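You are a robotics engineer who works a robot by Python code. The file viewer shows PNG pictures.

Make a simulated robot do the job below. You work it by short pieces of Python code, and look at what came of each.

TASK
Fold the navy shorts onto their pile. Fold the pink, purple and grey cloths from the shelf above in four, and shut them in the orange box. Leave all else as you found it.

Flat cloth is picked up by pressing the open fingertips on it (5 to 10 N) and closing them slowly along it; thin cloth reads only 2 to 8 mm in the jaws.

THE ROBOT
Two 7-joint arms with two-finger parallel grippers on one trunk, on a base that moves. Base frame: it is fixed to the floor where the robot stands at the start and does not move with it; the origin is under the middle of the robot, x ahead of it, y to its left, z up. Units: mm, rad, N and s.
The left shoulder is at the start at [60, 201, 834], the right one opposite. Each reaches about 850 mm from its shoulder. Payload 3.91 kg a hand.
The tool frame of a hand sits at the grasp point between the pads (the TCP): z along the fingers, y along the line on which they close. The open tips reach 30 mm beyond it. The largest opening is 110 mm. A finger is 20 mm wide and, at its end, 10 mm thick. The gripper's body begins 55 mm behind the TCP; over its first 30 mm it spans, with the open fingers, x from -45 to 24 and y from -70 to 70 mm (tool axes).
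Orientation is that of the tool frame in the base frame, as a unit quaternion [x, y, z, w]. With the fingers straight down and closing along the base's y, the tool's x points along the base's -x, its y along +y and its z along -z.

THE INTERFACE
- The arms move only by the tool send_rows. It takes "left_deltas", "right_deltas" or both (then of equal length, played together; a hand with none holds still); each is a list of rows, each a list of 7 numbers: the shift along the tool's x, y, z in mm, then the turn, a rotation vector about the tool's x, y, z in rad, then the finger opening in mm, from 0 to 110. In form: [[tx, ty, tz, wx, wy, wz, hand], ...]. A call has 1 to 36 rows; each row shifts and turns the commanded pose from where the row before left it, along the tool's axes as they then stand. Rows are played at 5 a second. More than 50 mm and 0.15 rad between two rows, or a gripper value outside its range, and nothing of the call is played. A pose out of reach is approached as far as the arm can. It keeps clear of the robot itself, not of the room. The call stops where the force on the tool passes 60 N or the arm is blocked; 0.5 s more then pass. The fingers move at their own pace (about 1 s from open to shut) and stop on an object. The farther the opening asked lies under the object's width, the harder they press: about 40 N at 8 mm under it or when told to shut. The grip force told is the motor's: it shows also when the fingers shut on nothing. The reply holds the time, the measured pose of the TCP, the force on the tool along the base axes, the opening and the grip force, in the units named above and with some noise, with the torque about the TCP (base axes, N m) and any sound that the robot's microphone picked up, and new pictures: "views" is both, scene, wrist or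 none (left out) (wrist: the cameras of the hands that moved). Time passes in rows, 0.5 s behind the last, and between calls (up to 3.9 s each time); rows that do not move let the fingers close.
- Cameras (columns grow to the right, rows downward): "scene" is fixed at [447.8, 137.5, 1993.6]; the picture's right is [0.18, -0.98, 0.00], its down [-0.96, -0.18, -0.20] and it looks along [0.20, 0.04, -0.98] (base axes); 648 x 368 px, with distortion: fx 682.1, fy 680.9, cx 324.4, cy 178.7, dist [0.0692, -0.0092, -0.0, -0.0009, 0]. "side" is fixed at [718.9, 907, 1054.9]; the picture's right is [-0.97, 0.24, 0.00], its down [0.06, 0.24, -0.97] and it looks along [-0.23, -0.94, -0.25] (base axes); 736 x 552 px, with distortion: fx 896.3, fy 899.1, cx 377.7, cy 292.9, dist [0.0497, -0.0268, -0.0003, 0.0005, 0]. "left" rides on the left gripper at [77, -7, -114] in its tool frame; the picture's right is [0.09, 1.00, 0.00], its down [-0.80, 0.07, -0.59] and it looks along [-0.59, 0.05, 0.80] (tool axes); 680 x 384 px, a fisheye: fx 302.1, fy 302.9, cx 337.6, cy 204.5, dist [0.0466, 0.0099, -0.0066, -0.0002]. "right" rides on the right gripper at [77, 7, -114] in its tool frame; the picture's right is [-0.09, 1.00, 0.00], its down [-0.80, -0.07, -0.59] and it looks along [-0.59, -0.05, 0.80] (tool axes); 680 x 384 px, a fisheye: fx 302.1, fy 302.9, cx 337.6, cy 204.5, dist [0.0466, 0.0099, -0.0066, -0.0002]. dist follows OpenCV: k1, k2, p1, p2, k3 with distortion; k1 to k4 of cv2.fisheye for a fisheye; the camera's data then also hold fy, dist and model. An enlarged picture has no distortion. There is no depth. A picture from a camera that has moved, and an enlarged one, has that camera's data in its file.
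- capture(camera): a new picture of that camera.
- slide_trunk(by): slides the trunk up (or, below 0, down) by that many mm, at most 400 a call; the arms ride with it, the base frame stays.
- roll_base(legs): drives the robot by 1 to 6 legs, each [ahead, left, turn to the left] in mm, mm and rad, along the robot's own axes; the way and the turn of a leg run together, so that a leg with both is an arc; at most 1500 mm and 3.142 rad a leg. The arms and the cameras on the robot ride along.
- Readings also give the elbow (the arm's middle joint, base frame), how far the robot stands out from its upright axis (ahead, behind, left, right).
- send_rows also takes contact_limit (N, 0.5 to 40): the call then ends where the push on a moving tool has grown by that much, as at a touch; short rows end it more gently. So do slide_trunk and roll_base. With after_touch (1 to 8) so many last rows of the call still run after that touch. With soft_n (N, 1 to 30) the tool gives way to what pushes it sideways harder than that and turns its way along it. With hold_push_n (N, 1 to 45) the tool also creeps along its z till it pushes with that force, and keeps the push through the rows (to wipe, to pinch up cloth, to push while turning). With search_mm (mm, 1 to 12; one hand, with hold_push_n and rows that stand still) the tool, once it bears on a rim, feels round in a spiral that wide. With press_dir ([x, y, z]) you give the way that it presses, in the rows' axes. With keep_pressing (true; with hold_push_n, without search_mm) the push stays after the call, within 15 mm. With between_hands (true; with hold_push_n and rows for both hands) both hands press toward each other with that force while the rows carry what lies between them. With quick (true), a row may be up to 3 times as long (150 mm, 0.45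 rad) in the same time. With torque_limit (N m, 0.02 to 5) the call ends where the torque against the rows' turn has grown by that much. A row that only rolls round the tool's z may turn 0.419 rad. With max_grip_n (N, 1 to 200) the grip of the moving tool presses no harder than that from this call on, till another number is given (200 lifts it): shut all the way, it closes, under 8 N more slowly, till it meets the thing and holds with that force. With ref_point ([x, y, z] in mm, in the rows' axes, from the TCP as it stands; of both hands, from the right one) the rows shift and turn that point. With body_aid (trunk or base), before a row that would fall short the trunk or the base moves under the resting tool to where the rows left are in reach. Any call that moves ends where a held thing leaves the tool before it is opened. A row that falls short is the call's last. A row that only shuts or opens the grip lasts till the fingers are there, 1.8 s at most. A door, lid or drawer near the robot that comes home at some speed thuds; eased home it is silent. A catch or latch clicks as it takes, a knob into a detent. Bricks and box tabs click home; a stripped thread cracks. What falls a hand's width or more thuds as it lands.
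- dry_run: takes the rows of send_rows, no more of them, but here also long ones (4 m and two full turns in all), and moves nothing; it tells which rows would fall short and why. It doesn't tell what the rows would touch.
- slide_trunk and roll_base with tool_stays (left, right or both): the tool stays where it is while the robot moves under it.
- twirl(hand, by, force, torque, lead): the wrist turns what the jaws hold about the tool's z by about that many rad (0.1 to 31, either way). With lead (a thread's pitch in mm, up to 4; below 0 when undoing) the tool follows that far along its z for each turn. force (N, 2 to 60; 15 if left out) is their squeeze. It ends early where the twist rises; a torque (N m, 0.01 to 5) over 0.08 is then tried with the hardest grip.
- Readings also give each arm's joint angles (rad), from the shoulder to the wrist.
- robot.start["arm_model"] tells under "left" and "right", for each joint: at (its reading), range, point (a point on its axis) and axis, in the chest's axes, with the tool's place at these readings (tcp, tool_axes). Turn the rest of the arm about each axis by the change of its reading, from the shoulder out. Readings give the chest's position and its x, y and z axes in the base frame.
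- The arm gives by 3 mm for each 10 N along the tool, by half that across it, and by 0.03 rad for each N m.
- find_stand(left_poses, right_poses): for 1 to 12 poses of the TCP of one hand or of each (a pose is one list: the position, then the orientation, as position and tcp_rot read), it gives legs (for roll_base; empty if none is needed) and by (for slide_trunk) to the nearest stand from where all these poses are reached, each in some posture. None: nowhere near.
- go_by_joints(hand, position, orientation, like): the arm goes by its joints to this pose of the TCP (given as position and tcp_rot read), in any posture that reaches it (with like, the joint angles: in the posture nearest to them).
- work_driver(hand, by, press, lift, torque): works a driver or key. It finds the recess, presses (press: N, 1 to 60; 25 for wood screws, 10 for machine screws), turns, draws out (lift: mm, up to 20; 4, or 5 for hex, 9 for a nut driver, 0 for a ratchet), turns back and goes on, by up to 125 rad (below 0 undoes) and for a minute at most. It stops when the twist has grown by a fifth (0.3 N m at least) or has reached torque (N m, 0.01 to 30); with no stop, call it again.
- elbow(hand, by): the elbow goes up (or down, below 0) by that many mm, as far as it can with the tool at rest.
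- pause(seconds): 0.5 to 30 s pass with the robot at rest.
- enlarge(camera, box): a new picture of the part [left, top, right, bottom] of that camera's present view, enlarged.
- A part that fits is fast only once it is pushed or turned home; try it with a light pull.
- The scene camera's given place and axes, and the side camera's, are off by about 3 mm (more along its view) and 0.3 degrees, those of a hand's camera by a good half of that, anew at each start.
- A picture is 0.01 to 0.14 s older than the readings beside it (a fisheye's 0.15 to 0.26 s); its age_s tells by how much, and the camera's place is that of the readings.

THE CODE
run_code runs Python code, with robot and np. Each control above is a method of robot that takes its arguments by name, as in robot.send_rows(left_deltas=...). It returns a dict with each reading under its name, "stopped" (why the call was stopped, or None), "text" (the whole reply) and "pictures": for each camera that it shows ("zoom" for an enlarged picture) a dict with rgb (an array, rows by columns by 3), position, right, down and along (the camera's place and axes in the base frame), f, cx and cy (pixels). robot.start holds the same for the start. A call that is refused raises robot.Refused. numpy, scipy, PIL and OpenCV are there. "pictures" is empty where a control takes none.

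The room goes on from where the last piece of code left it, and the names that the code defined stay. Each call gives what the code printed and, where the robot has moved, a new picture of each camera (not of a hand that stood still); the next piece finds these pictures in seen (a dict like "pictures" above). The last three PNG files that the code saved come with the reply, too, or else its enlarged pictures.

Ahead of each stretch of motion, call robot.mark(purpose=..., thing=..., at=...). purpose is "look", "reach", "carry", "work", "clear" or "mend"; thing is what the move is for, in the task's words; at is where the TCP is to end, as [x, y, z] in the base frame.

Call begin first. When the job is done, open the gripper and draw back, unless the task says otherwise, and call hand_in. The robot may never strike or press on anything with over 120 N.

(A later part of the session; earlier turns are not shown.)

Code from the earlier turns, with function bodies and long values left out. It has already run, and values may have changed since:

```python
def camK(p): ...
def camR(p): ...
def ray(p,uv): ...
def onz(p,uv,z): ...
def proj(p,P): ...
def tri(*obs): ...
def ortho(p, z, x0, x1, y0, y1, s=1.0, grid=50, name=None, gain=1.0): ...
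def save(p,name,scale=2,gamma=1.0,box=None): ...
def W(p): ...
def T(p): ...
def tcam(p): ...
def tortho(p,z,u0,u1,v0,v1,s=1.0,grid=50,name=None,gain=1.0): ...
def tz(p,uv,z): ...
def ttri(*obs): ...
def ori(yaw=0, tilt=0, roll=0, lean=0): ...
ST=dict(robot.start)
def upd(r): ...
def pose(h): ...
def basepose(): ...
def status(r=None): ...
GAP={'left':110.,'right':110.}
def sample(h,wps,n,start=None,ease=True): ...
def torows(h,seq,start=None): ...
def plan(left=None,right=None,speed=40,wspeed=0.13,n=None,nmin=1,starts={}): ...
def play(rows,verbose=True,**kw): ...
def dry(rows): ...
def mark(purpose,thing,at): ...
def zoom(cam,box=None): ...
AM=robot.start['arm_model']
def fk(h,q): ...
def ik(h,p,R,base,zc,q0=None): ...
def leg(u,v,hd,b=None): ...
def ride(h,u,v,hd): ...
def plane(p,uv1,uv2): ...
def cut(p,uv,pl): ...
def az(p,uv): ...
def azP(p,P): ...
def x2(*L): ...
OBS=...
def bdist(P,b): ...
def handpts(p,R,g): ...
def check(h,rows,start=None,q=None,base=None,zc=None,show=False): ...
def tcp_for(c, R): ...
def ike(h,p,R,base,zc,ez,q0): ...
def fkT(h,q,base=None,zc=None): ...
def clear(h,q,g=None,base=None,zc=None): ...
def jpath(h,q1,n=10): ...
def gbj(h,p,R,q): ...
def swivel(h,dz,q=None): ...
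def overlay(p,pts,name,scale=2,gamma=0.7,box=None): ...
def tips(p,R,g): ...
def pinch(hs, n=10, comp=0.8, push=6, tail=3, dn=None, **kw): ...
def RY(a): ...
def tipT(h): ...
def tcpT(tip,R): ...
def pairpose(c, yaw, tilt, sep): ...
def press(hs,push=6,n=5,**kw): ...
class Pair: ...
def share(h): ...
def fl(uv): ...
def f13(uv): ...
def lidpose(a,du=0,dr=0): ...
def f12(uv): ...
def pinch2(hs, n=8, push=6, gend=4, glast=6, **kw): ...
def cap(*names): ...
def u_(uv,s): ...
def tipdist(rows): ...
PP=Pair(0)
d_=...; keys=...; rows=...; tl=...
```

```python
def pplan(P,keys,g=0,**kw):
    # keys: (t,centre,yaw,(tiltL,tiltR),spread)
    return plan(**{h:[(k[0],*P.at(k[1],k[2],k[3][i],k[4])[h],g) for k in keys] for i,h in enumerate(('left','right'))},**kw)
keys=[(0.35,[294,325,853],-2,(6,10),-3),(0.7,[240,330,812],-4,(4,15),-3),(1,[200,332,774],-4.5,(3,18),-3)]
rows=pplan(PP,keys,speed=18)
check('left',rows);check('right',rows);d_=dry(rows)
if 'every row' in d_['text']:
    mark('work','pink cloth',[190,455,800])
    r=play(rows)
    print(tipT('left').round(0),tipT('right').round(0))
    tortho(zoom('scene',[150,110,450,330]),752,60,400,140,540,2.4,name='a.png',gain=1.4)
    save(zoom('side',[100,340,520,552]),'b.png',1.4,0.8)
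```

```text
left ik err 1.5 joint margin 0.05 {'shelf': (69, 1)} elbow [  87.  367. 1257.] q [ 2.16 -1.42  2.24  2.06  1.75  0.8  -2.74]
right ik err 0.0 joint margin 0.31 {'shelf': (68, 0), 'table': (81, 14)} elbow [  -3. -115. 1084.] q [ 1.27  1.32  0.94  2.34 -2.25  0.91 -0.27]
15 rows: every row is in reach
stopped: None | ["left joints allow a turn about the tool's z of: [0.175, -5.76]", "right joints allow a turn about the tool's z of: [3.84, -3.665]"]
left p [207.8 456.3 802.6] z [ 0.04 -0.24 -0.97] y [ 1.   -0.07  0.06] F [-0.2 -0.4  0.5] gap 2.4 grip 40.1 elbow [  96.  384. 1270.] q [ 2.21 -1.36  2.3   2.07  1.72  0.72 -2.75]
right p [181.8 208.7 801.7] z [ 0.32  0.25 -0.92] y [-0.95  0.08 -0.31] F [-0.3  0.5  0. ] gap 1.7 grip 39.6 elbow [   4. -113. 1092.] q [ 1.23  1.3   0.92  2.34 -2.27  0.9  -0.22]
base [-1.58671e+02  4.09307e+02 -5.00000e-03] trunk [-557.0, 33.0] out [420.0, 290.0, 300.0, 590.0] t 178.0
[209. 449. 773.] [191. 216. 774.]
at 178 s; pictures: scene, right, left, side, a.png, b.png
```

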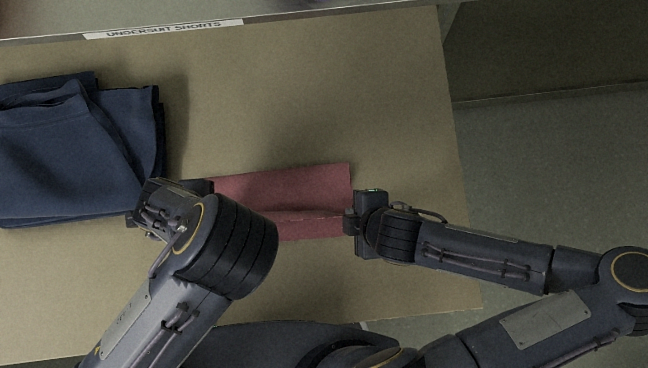

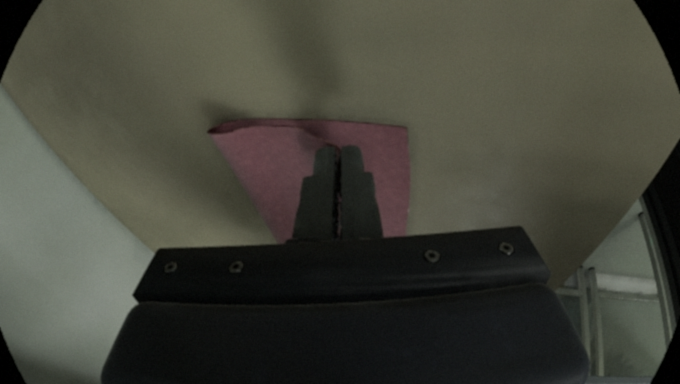

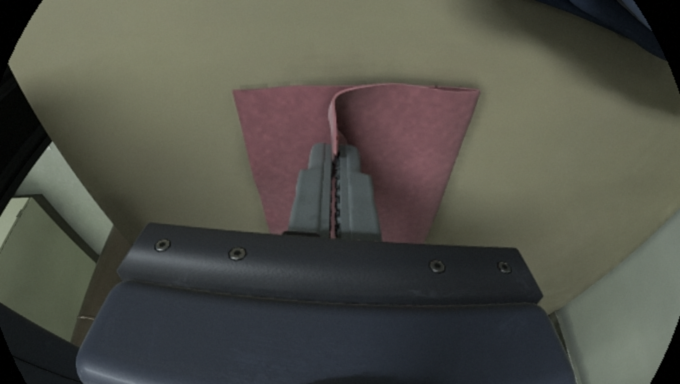

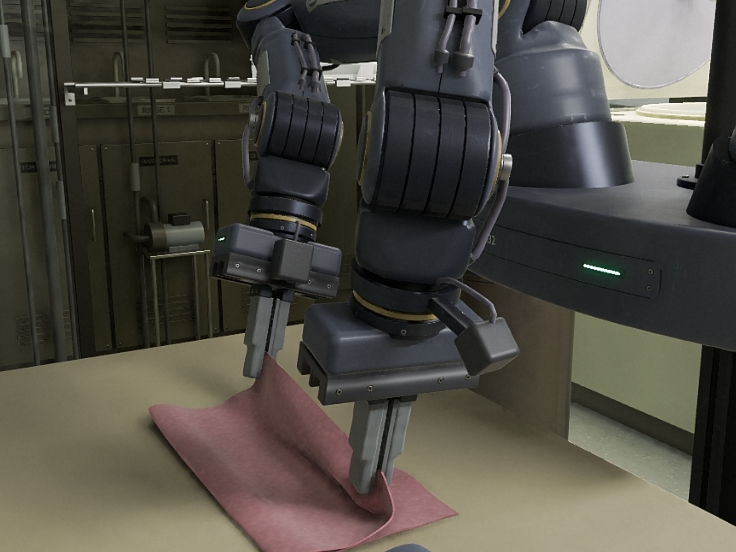

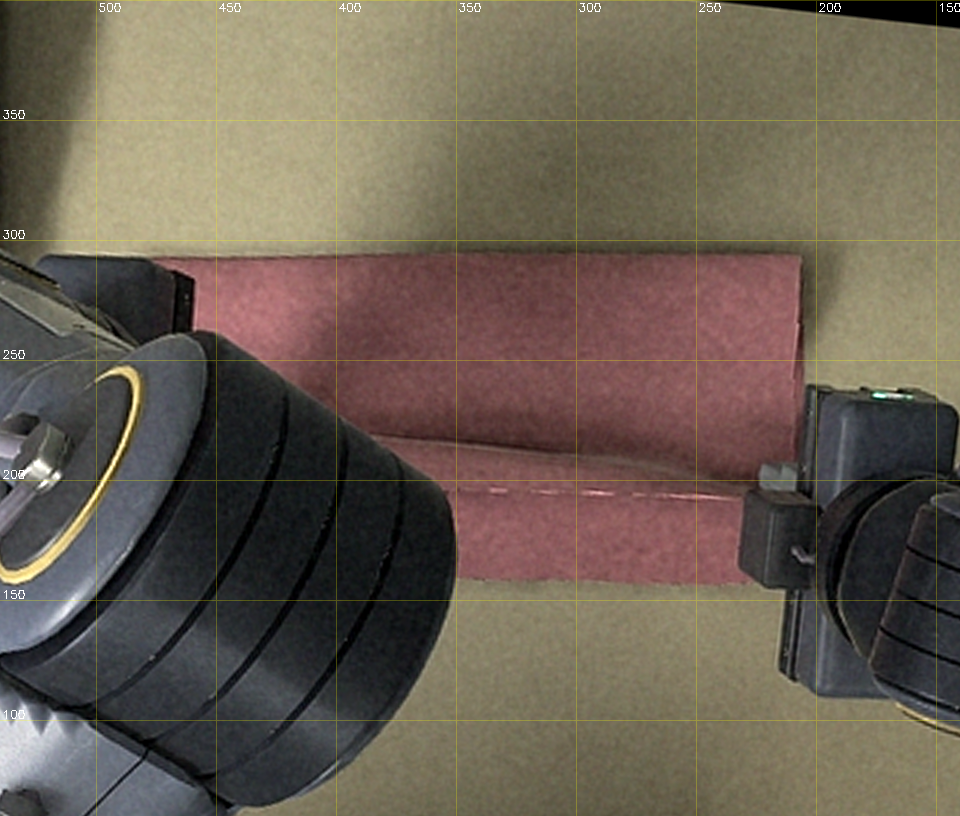

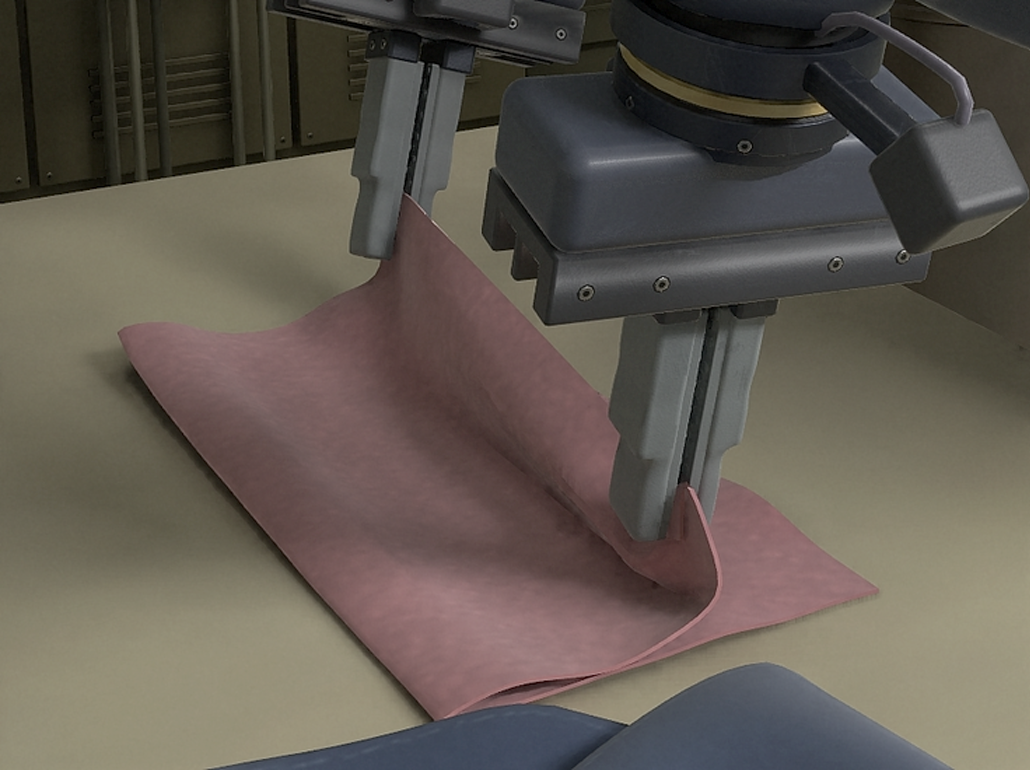

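```python
mark('clear','pink cloth',[180,460,880])
K=(-5.5,(2,18),-3)
A={h:PP.at([192,332,766],K[0],K[1][i],K[2])[h] for i,h in enumerate(('left','right'))}
rows=pplan(PP,[(1,[192,332,766],*K)],n=2)
for h in rows: rows[h].append([0,0,0,0,0,0,14])
GAP['left']=GAP['right']=14
r2=pplan(PP,[(0.4,[170,332,776],-5.5,(-3,14),0),(1,[185,335,845],-5,(-3,8),20)],g=20,speed=20,starts=A)
GAP['left']=GAP['right']=0
for h in rows: rows[h]+=r2[h]
check('left',rows);check('right',rows);d_=dry(rows)
if 'every row' in d_['text']:
    r=play(rows)
    tortho(zoom('scene',[150,110,450,330]),752,60,400,140,540,2.4,name='a.png',gain=1.4)
    save(zoom('side',[100,340,520,552]),'b.png',1.4,0.8)
```

```text
left ik err 0.0 joint margin 0.05 {} elbow [  60.  389. 1313.] q [ 2.1  -1.23  2.1   2.09  1.36  0.91 -2.48]
right ik err 0.0 joint margin 0.25 {'table': (73, 2)} elbow [  -3. -109. 1182.] q [ 1.22  1.03  1.13  2.36 -1.66  0.89 -0.43]
12 rows: every row is in reach
stopped: None | ["left joints allow a turn about the tool's z of: [0.524, -5.411]", "right joints allow a turn about the tool's z of: [3.491, -2.618]"]
left p [198.1 470.2 874. ] z [-0.06 -0.24 -0.97] y [ 1.   -0.09 -0.04] F [-0.3 -0.1  0.1] gap 20.1 grip 0.1 elbow [  58.  386. 1311.] q [ 2.09 -1.24  2.09  2.1   1.37  0.92 -2.5 ]
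right p [169.6 199.8 874.3] z [ 0.16  0.27 -0.95] y [-0.99  0.09 -0.14] F [-0.1  0.  -0.2] gap 19.7 grip 0.0 elbow [  -3. -108. 1187.] q [ 1.21  1.02  1.13  2.36 -1.66  0.87 -0.43]
base [-1.58671e+02  4.09307e+02 -5.00000e-03] trunk [-557.0, 33.0] out [430.0, 290.0, 300.0, 590.0] t 185.7
at 186 s; pictures: scene, right, left, side, a.png, b.png
```

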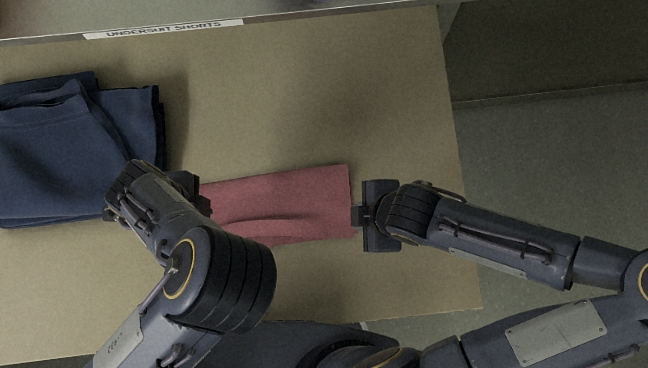

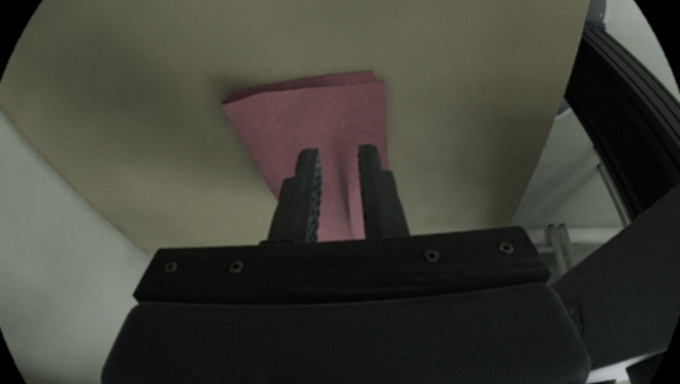

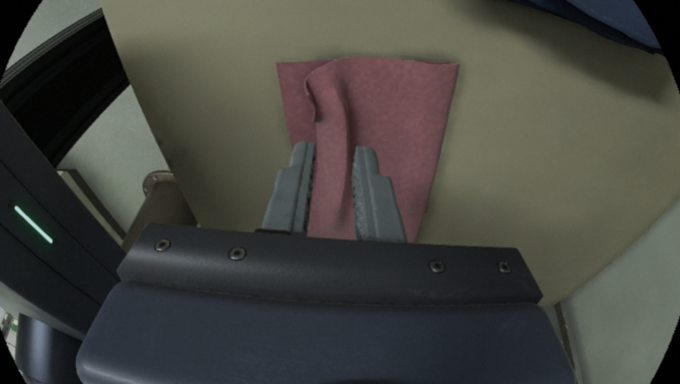

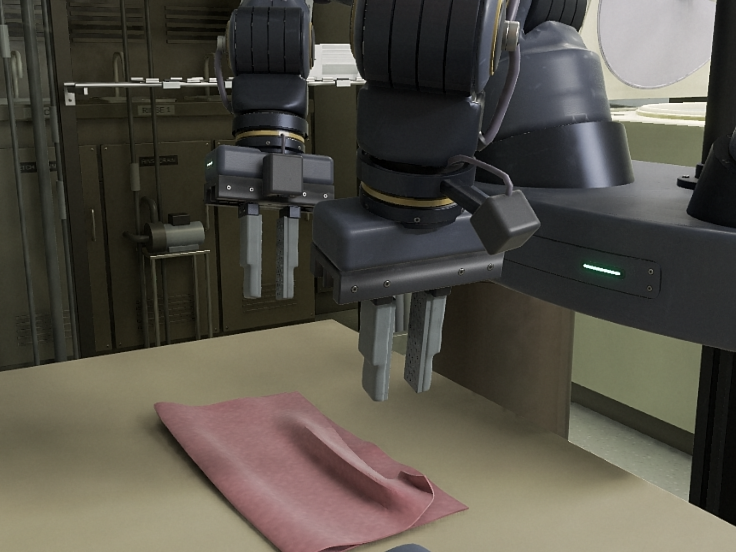

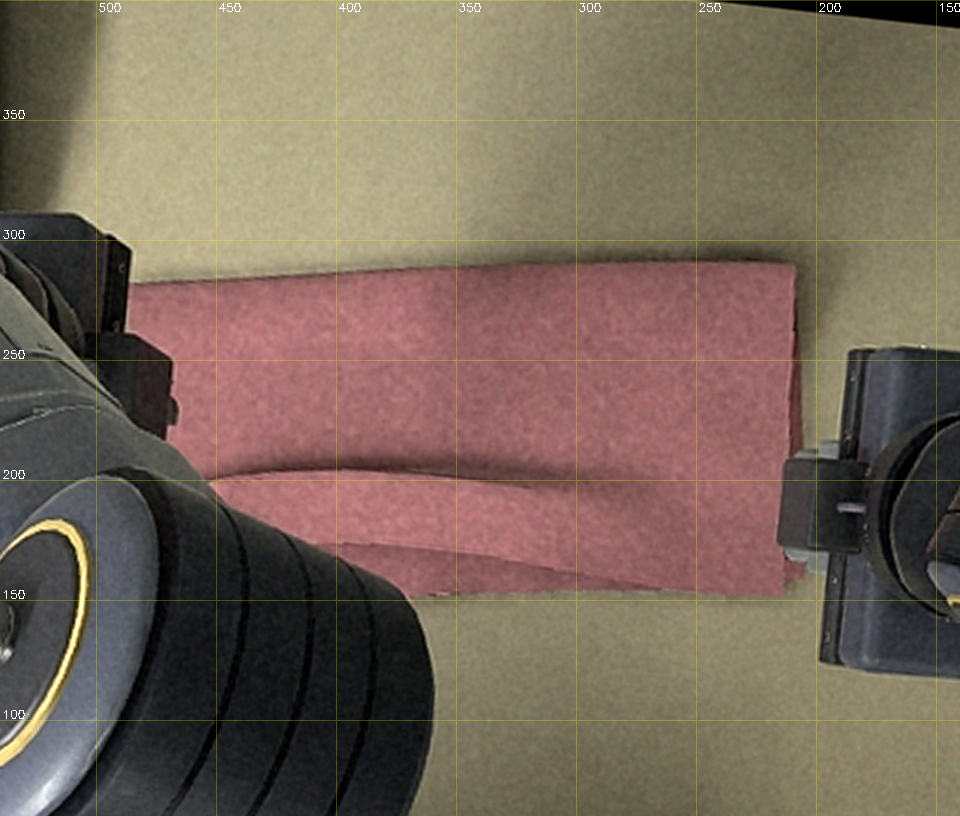

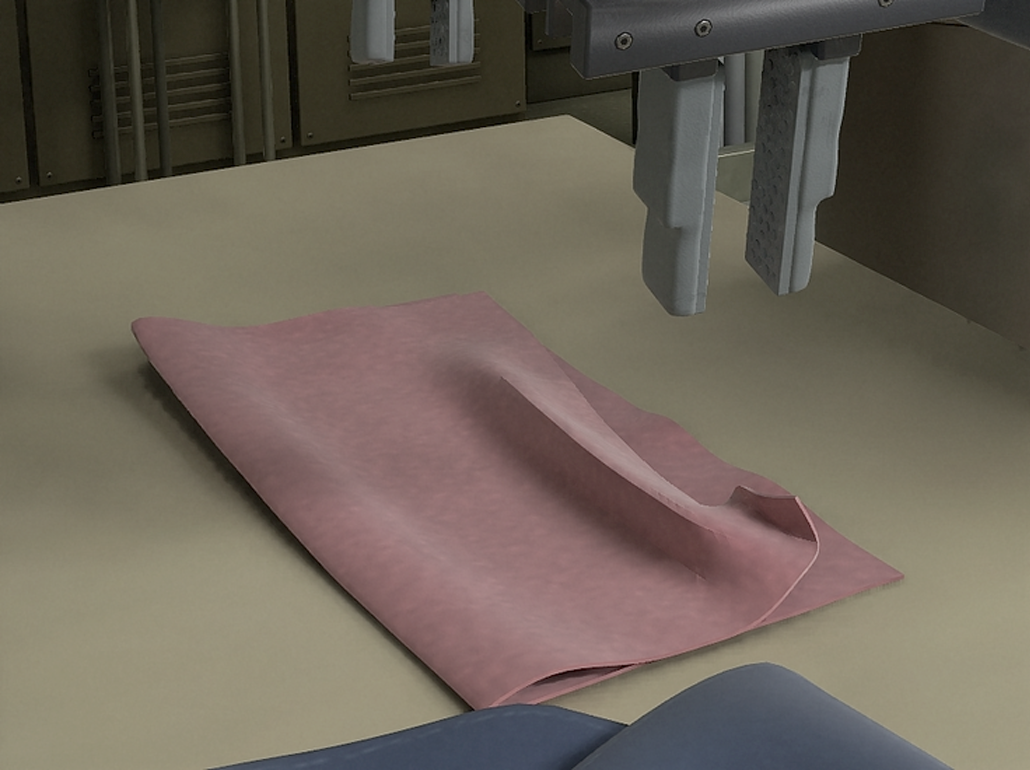

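```python
zl=zoom('left',[255,40,385,150]); zs=zoom('side',[350,430,490,540])
save(zl,'a.png',1.2,0.8); save(zs,'b.png',1.2,0.8)
```

```text
at 186 s; pictures: a.png, b.png
```

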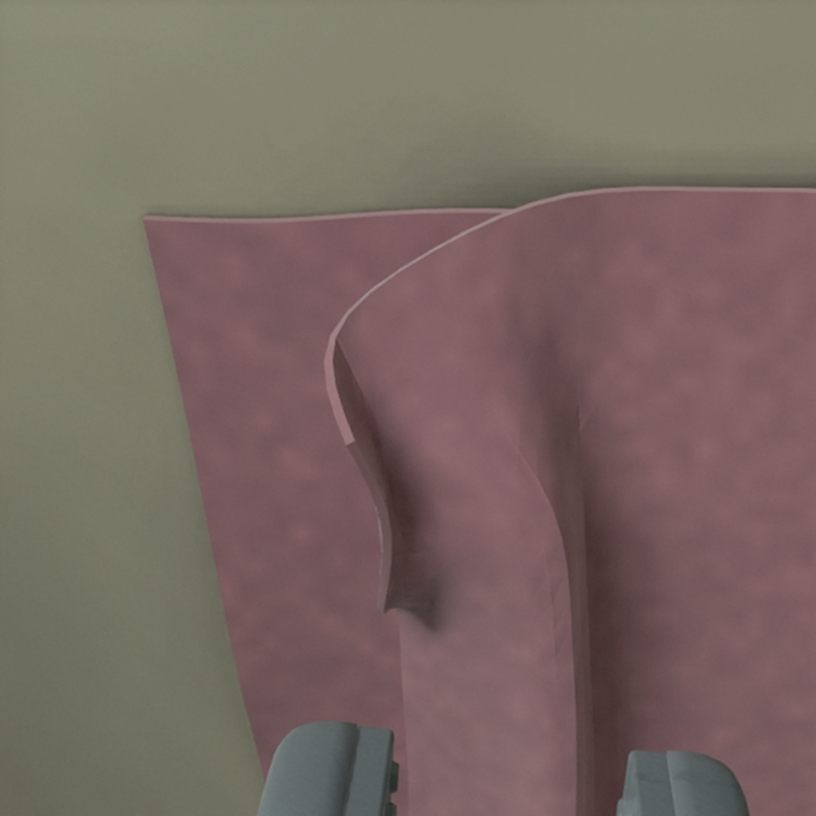

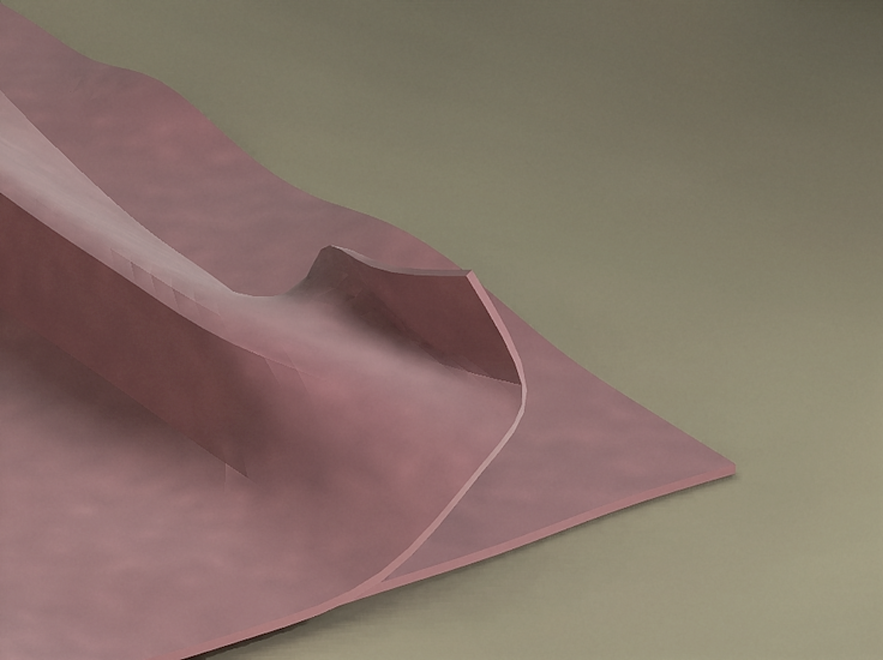

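```python
print('tip',ttri((zl,u_((349,443),1.2)),(zs,u_((470,273),1.2))))
print('tip2',ttri((zl,u_((385,610),1.2)),(zs,u_((329,247),1.2))))
print('crease',ttri((zl,u_((337,338),1.2)),(zs,u_((523,386),1.2))))
print('low corner',ttri((zl,u_((144,216),1.2)),(zs,u_((736,467),1.2))))
print('ruck foot',ttri((zl,u_((579,415),1.2)),(zs,u_((240,475),1.2))))
print('ruck top',ttri((zl,u_((560,530),1.2)),(zs,u_((225,340),1.2))))
```

```text
tip (array([170.4, 462.3, 774.9]), [1.4, 1.4])
tip2 (array([171.7, 432.7, 766.3]), [0.9, 0.9])
crease (array([167.9, 469.7, 763.3]), [1.2, 1.2])
low corner (array([142.9, 477.9, 750.2]), [1.6, 1.6])
ruck foot (array([197.6, 455.3, 753.3]), [1.0, 1.0])
ruck top (array([195.4, 446.8, 766.3]), [0.3, 0.3])
at 186 s; pictures: none, as the robot has not moved
```

```python
Rf=RY(-4)*ori(-90,12)
def seqplan(h,wps,speed=25,wspeed=0.13,start=None):
    """piecewise: each waypoint (pos,R,gap[,n]) is reached in its own eased stretch; pos None = grip only"""
    out=[]; st=start or pose(h); g0=GAP[h]
    for w in wps:
        if w[0] is None: out.append([0,0,0,0,0,0,w[1]]); GAP[h]=w[1]; continue
        ks=w if isinstance(w,list) else [(1,*w)]
        out+=plan(**{h:ks},speed=speed,wspeed=wspeed,starts={h:st})[h]; st=(np.array(ks[-1][1],float),ks[-1][2]); GAP[h]=ks[-1][3]
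    GAP[h]=g0
    return {h:out}
rows=seqplan('left',[(tcpT([172,452,762],Rf),Rf,18),(None,0),(tcpT([148,456,762],Rf),Rf,0),(None,14),(tcpT([140,456,800],Rf),Rf,20)])
check('left',rows);d_=dry(rows)
zc=ST['chest position'][2]
qn,e_,pts=ike('left',tcpT([172,232,810],ori(0,3)),ori(0,3),basepose(),zc,1280,[-0.5,1.0,0,1.9,-0.5,0.5,0]); print(qn.round(2),e_,pts[3].round(0))
jpath('left',qn)
```

```text
left ik err 0.0 joint margin 0.05 {'table': (88, 7)} elbow [  58.  372. 1294.] q [ 2.08 -1.3   2.27  2.23  1.62  0.77 -2.58]
10 rows: every row is in reach
[-1.33  1.39 -0.6   1.56  0.65  0.67  0.51] 0.0018558761740646574 [ -22.  327. 1280.]
[197. 472. 875.] elb [  58.  387. 1312.] {}
[ 256.  412. 1031.] elb [ -51.  416. 1385.] {}
[ 252.  382. 1185.] elb [-136.  494. 1428.] {}
[ 232.  392. 1296.] elb [-171.  594. 1442.] {}
[ 233.  413. 1343.] elb [-146.  685. 1439.] {}
[ 258.  405. 1324.] elb [ -74.  734. 1426.] {}
[ 277.  352. 1252.] elb [  14.  722. 1411.] {}
[ 262.  278. 1142.] elb [  84.  650. 1394.] {'shelf': 72}
[ 216.  225. 1017.] elb [ 106.  538. 1372.] {'shelf': 78}
[175. 216. 906.] elb [  67.  419. 1336.] {}
[170. 232. 840.] elb [ -22.  327. 1280.] {'table': 61}
at 186 s; pictures: scene, side
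```

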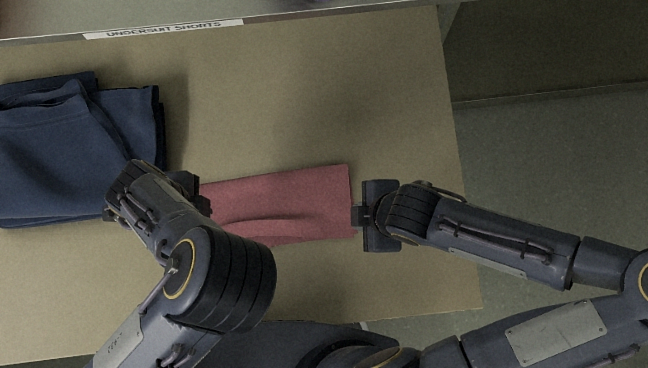

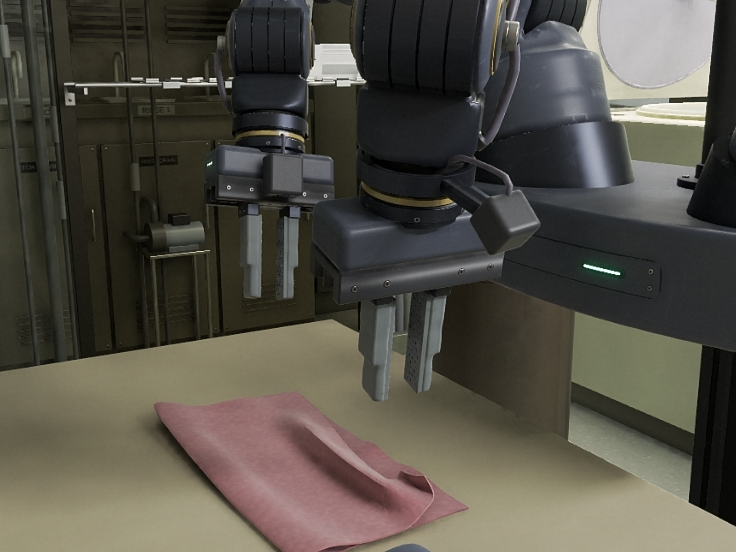

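```python
rows=seqplan('left',[[(0.6,tcpT([173,452,790],Rf),Rf,18),(1,tcpT([172,452,761],Rf),Rf,18)],(None,0),(tcpT([151,457,761],Rf),Rf,0),(None,10),[(0.5,tcpT([133,457,757.5],Rf),Rf,10),(1,tcpT([140,450,815],Rf),Rf,20)]],speed=18)
check('left',rows);d_=dry(rows)
if 'every row' in d_['text']:
    mark('mend','pink cloth',tcpT([151,457,761],Rf))
    r=play(rows)
    save(zoom('side',[100,340,520,552]),'b.png',1.4,0.8)
```

```text
left ik err 0.0 joint margin 0.05 {'table': (83, 16)} elbow [  47.  378. 1310.] q [ 2.05 -1.25  2.26  2.23  1.55  0.76 -2.5 ]
22 rows: every row is in reach
stopped: None | ["left joints allow a turn about the tool's z of: [0.524, -5.411]"]
left p [141.9 456.  844.5] z [-0.07 -0.21 -0.98] y [ 1.    0.   -0.07] F [-0.3  0.1  0. ] gap 20.4 grip 0.0 elbow [  42.  372. 1306.] q [ 2.03 -1.27  2.23  2.24  1.56  0.79 -2.51]
right p [169.3 199.7 873.9] z [ 0.16  0.27 -0.95] y [-0.99  0.09 -0.14] F [-0.2 -0.  -0.3] gap 19.7 grip 0.0 elbow [  -3. -108. 1186.] q [ 1.22  1.02  1.13  2.36 -1.66  0.87 -0.42]
base [-1.58671e+02  4.09307e+02 -5.00000e-03] trunk [-557.0, 33.0] out [380.0, 290.0, 300.0, 590.0] t 191.7
at 192 s; pictures: scene, left, side, b.png
```

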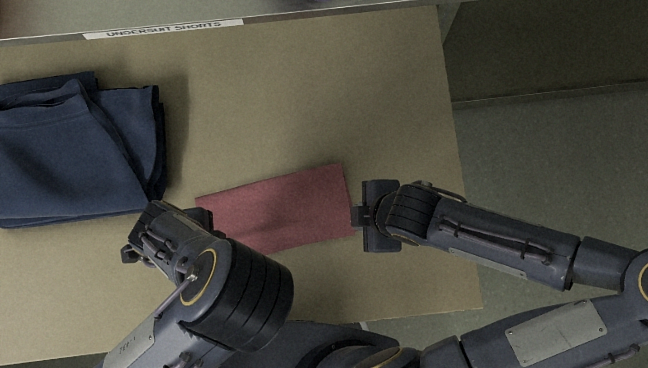

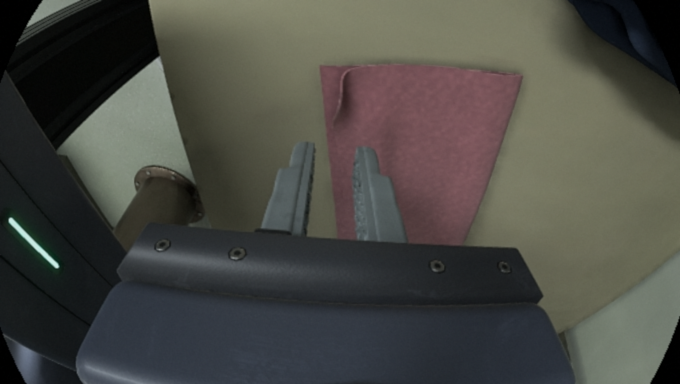

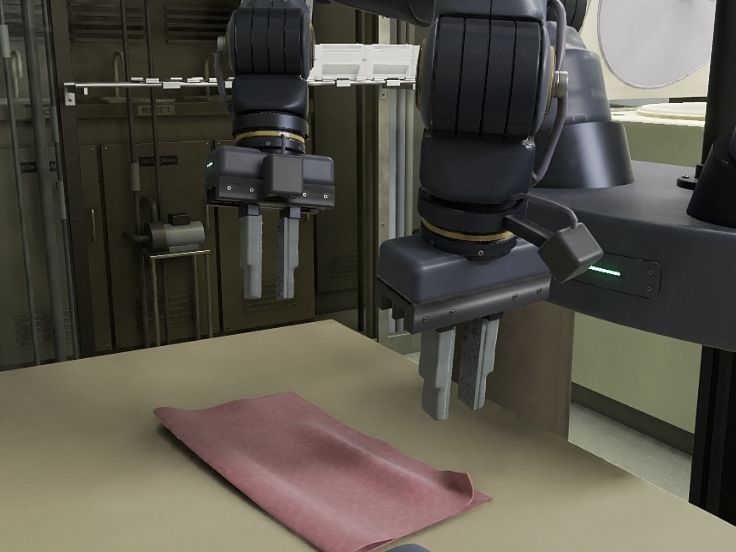

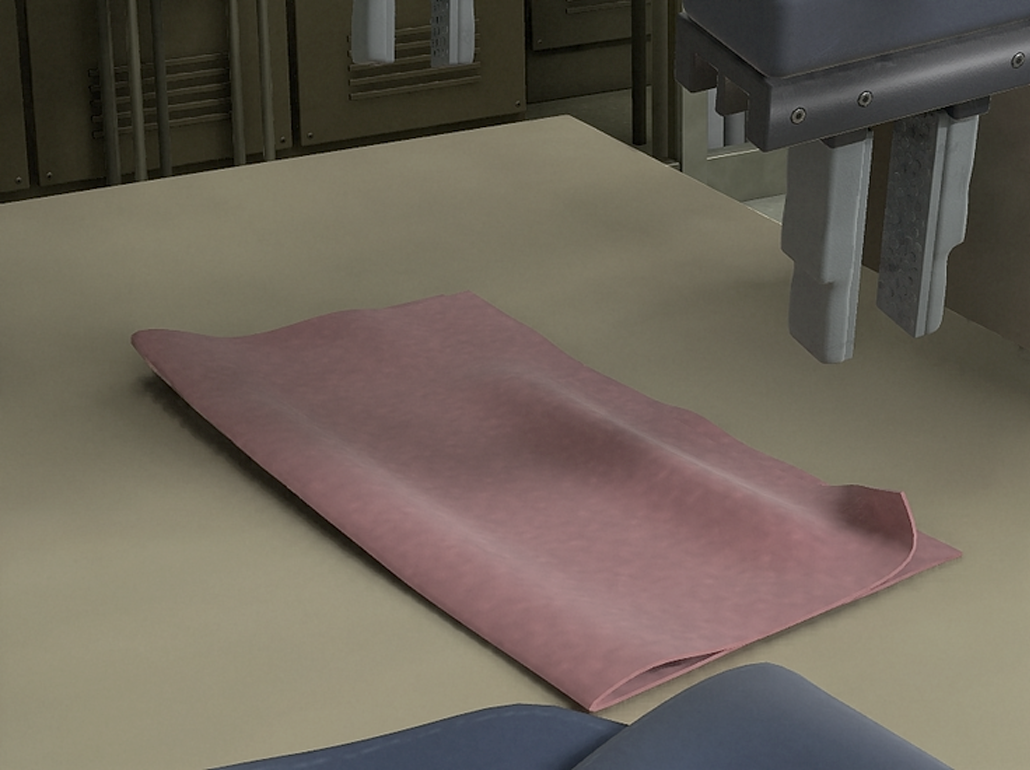

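```python
import inspect
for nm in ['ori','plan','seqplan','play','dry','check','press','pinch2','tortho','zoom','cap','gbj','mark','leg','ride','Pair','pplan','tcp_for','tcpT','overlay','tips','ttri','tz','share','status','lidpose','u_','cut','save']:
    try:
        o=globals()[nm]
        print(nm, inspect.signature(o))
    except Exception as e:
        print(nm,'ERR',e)
c=cap('scene','side')
print(type(c))
print(pose('left'),pose('right'))
```

```text
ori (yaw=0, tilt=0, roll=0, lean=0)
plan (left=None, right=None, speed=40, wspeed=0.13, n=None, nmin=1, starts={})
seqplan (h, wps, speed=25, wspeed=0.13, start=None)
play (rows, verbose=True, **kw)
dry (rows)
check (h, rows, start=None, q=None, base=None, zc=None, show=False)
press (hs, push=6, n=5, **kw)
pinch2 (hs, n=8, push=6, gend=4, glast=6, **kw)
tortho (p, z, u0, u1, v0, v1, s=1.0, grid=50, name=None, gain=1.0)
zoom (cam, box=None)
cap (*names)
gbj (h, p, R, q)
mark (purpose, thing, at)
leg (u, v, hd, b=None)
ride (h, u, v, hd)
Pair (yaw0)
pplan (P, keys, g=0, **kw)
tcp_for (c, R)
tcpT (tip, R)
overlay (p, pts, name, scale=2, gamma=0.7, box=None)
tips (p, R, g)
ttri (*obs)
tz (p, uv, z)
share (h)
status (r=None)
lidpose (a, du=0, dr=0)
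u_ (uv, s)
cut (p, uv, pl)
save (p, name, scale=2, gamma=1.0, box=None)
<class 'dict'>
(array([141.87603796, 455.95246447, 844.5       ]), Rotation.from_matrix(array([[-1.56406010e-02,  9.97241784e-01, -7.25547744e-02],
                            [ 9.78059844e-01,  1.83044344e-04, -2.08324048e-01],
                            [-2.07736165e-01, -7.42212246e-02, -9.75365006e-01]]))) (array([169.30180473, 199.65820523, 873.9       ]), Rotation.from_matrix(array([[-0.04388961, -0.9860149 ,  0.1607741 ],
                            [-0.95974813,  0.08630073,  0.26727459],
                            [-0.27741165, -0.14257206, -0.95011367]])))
at 192 s; pictures: none, as the robot has not moved
```

```python
zs=zoom('scene',[170,130,390,280]); zd=zoom('side',[330,380,660,552])
tortho(zs,753,40,400,140,560,s=2.4,name='a.png')
save(zd,'b.png',scale=1.5)
save(c['scene'],'c.png')
```

```text
at 192 s; pictures: a.png, b.png, c.png
```

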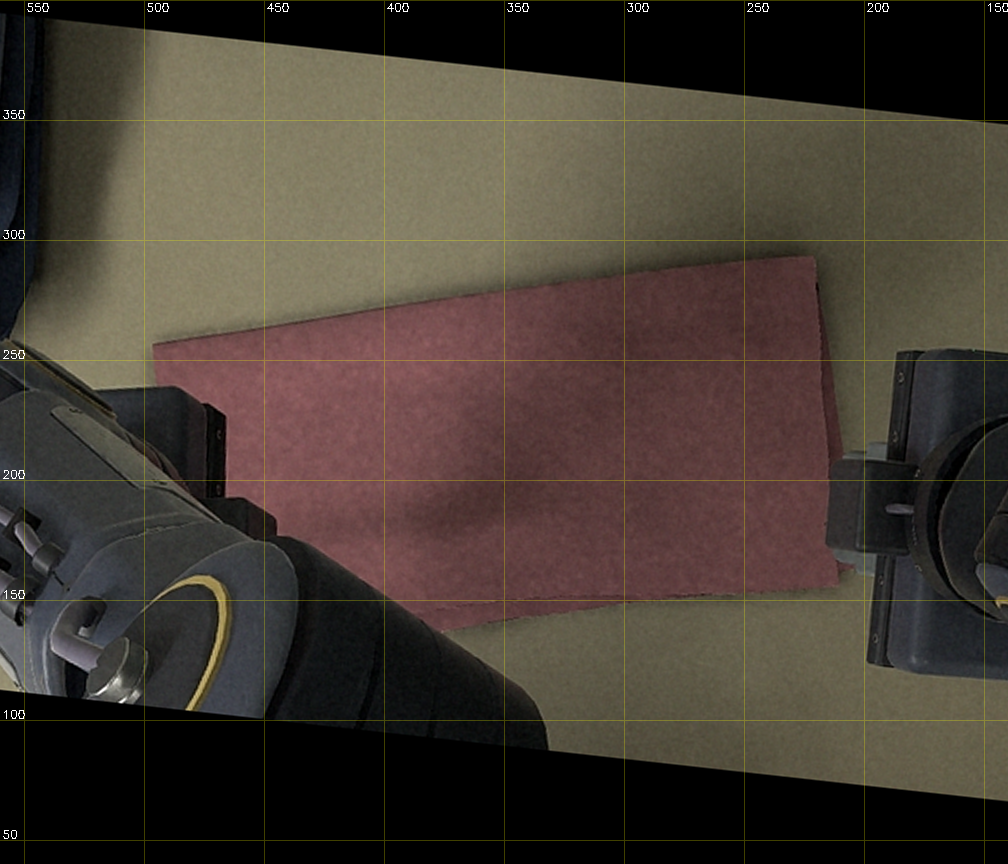

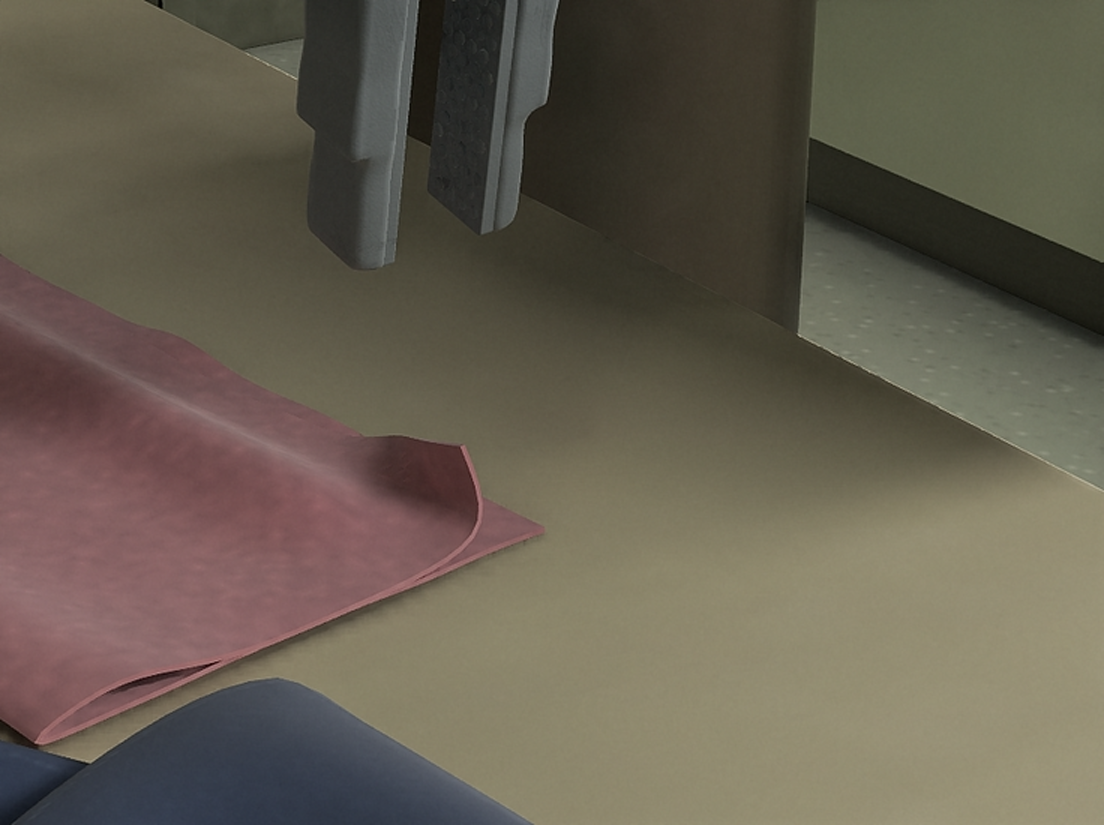

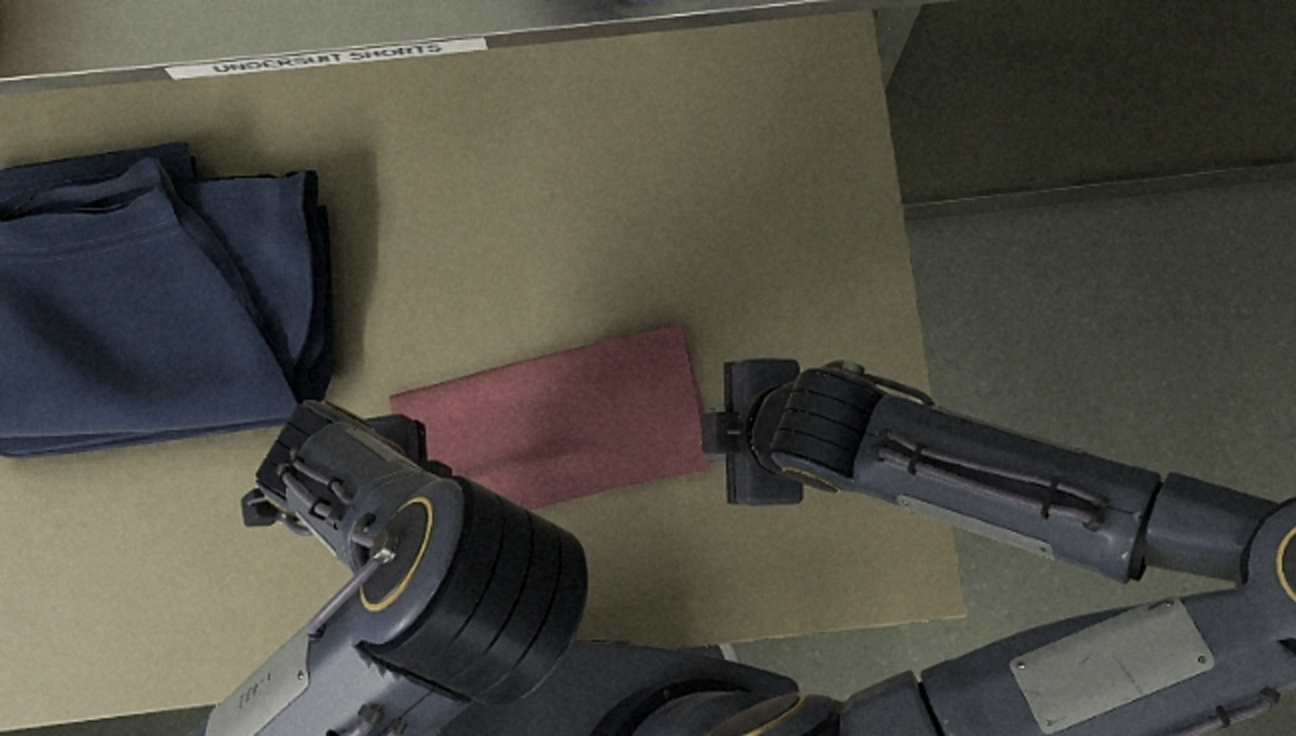

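```python
print(OBS); print(AM['left']['range']); print(AM['right']['range'])
print(tz(zd,[(543/1.5,530/1.5),(38/1.5,742/1.5)],751))
print(ST['chest position'],ST['left_joint angles'])
```

```text
{'shelf': ([388, 10, 1160], [700, 895, 1190]), 'wall': ([688, -100, 0], [800, 1800, 2200]), 'post': ([588, -70, 0], [640, -4, 2200]), 'part': ([610, -1500, 0], [640, -60, 2200]), 'railR': ([672, -2, 748], [700, 24, 1170]), 'railL': ([672, 868, 748], [700, 895, 1170]), 'box': ([399, 650, 1190], [625, 893, 1280]), 'lid': ([374, 892, 1275], [626, 945, 1520])}
[[-2.25147, 2.25147], [-1.46608, 2.05949], [-2.56563, 2.56563], [0.03491, 2.6529], [-2.86234, 2.86234], [-2.00713, 2.00713], [-3.00197, 3.00197]]
[[-2.25147, 2.25147], [-1.46608, 2.05949], [-2.56563, 2.56563], [0.03491, 2.6529], [-2.86234, 2.86234], [-2.00713, 2.00713], [-3.00197, 3.00197]]
[[122.7 475.6 751. ]
 [255.8 495.1 751. ]]
[251.1, 208.3, 1111.9] [2.028, -1.269, 2.229, 2.238, 1.562, 0.792, -2.506]
at 192 s; pictures: none, as the robot has not moved
```

```python
rng=np.random.default_rng(0)
def sols(h,p,R,base=None,zc=None,n=14,g=0):
    base=base or basepose(); zc=zc or ST['chest position'][2]; rg=np.array(AM[h]['range']); out=[]
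    for i in range(n):
        q0=rg[:,0]+(rg[:,1]-rg[:,0])*rng.uniform(0.15,0.85,7)
        q,e_,pts=ik(h,p,R,base,zc,q0); q,e_,pts=ik(h,p,R,base,zc,q)
        if e_<1.5: out.append((round(float(np.min(np.minimum(q-rg[:,0],rg[:,1]-q))),2),q,pts))
    out.sort(key=lambda x:-x[0]); return out
for nm,tip,R in [('pinch r180',(208,350,752),ori(7.6,25,180)),('pinch r0',(208,350,752),ori(7.6,25,0)),('box end r180',(535,805,1205),ori(0,33,180)),('box start r180',(535,670,1345),ori(0,40,180))]:
    print(nm)
    for m,q,pts in sols('left',tcp_for(tip,R),R)[:6]: print('  ',m,q.round(2),'elb',pts[3].round(0),clear('left',q,0))
q=np.array(ST['left_joint angles'])
for R in (ori(7.6,25,180),ori(7.6,25,0),ori(7.6,15,180)):
    rows=plan(left=[(1,tcp_for((208,350,755),R),R,60)])
    check('left',rows); dry(rows)
```

```text
pinch r180
   0.74 [-0.69  1.32  0.07  1.91 -1.82  0.67 -0.53] elb [ 154.  442. 1261.] {'table': 4}
   0.73 [-0.62  1.33  0.14  1.91 -1.84  0.74 -0.56] elb [ 168.  458. 1253.] {'table': 4}
   0.67 [-0.38  1.39  0.38  1.91 -1.94  0.99 -0.67] elb [ 209.  513. 1211.] {'table': 4}
   0.58 [-1.3   1.48 -0.56  1.91 -0.27 -0.02 -1.62] elb [ -11.  315. 1252.] {'table': 4}
   0.57 [-1.31  1.49 -0.57  1.91 -0.81 -0.03 -1.08] elb [ -15.  313. 1250.] {'table': 4}
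   0.57 [-1.32  1.49 -0.58  1.91 -1.03 -0.03 -0.85] elb [ -17.  312. 1249.] {'table': 4}
pinch r0
   0.74 [-0.8   1.32 -0.05  1.91  1.36 -0.56 -0.48] elb [ 128.  417. 1271.] {'table': 4}
   0.73 [-0.66  1.33  0.09  1.91  1.31 -0.7  -0.54] elb [ 159.  447. 1259.] {'table': 4}
   0.69 [-0.46  1.36  0.3   1.91  1.24 -0.9  -0.63] elb [ 196.  493. 1228.] {'table': 4}
   0.68 [-0.41  1.38  0.35  1.91  1.22 -0.96 -0.65] elb [ 205.  506. 1218.] {'table': 4}
   0.62 [-0.28  1.44  0.48  1.91  1.16 -1.1  -0.72] elb [ 223.  537. 1186.] {'table': 4}
   0.61 [-0.27  1.44  0.49  1.91  1.15 -1.11 -0.72] elb [ 224.  539. 1183.] {'table': 4}
box end r180
   0.53 [ 0.45  0.84  1.11  0.57  1.98 -1.4  -0.05] elb [ 128.  790. 1286.] {'shelf': 15, 'box': 0, 'lid': 30}
   0.53 [ 0.49  0.92  1.4   0.57  1.7  -1.48 -0.03] elb [ 139.  797. 1263.] {'shelf': 15, 'box': 0, 'lid': 30}
   0.53 [ 0.42  0.8   0.9   0.57  2.17 -1.35 -0.08] elb [ 123.  782. 1300.] {'shelf': 15, 'box': 0, 'lid': 30}
   0.53 [-0.16  0.9  -1.35  0.57 -2.15 -1.35 -0.56] elb [ 163.  642. 1324.] {'shelf': 15, 'box': 0, 'lid': 30}
   0.53 [ 0.47  0.87  1.23  0.57  1.87 -1.43 -0.04] elb [ 132.  794. 1277.] {'shelf': 15, 'box': 0, 'lid': 30}
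   0.53 [-0.16  0.9  -1.35  0.57 -2.15 -1.35 -0.56] elb [ 163.  642. 1324.] {'shelf': 15, 'box': 0, 'lid': 30}
box start r180
   0.13 [-0.14  0.8   0.3   0.16  2.48 -1.51 -0.04] elb [ 142.  657. 1345.] {'box': 65}
   0.13 [-0.16  0.8   0.14  0.16  2.63 -1.51 -0.05] elb [ 141.  654. 1347.] {'box': 65}
   0.13 [-0.27  0.86 -1.33  0.16 -2.25 -1.53 -0.16] elb [ 147.  621. 1344.] {'box': 65}
   0.13 [-0.07  0.86  1.34  0.16  1.49 -1.59 -0.01] elb [ 156.  667. 1327.] {'box': 65}
   0.05 [-0.28  0.9  -1.89  0.19  1.44  1.57  2.95] elb [ 156.  611. 1335.] {'box': 65}
   0.05 [-0.28  0.9  -1.88  0.19  1.43  1.57  2.95] elb [ 155.  611. 1335.] {'box': 65}
left ik err 26.8 joint margin 0.05 {'table': (69, 13)} elbow [ -22.  323. 1273.] q [ 1.81 -1.42  2.52  1.93  1.03  0.1  -2.95]
14 rows: left hand would fall short: row 13 (row 13: joint 2, 3, 7 at its end (1 is at the shoulder); short by 4.0 mm and 0.052 rad; another posture of the arm reaches the last pose; with body_aid the robot looks for a place from which the rows are in reach)
left ik err 25.7 joint margin 0.05 {'table': (78, 14)} elbow [ -20.  323. 1272.] q [ 1.81 -1.42  2.52  1.95  1.48  0.09 -0.27]
15 rows: left hand would fall short: row 14, 15 (row 14: joint 2, 3 at its end (1 is at the shoulder); short by 3.0 mm and 0.035 rad; another posture of the arm reaches the last pose; with body_aid the robot looks for a place from which the rows are in reach)
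left ik err 12.2 joint margin 0.05 {'table': (80, 13)} elbow [  11.  331. 1269.] q [ 1.91 -1.42  2.52  1.85  0.95  0.25 -2.95]
14 rows: every row is in reach
at 192 s; pictures: scene, side
```

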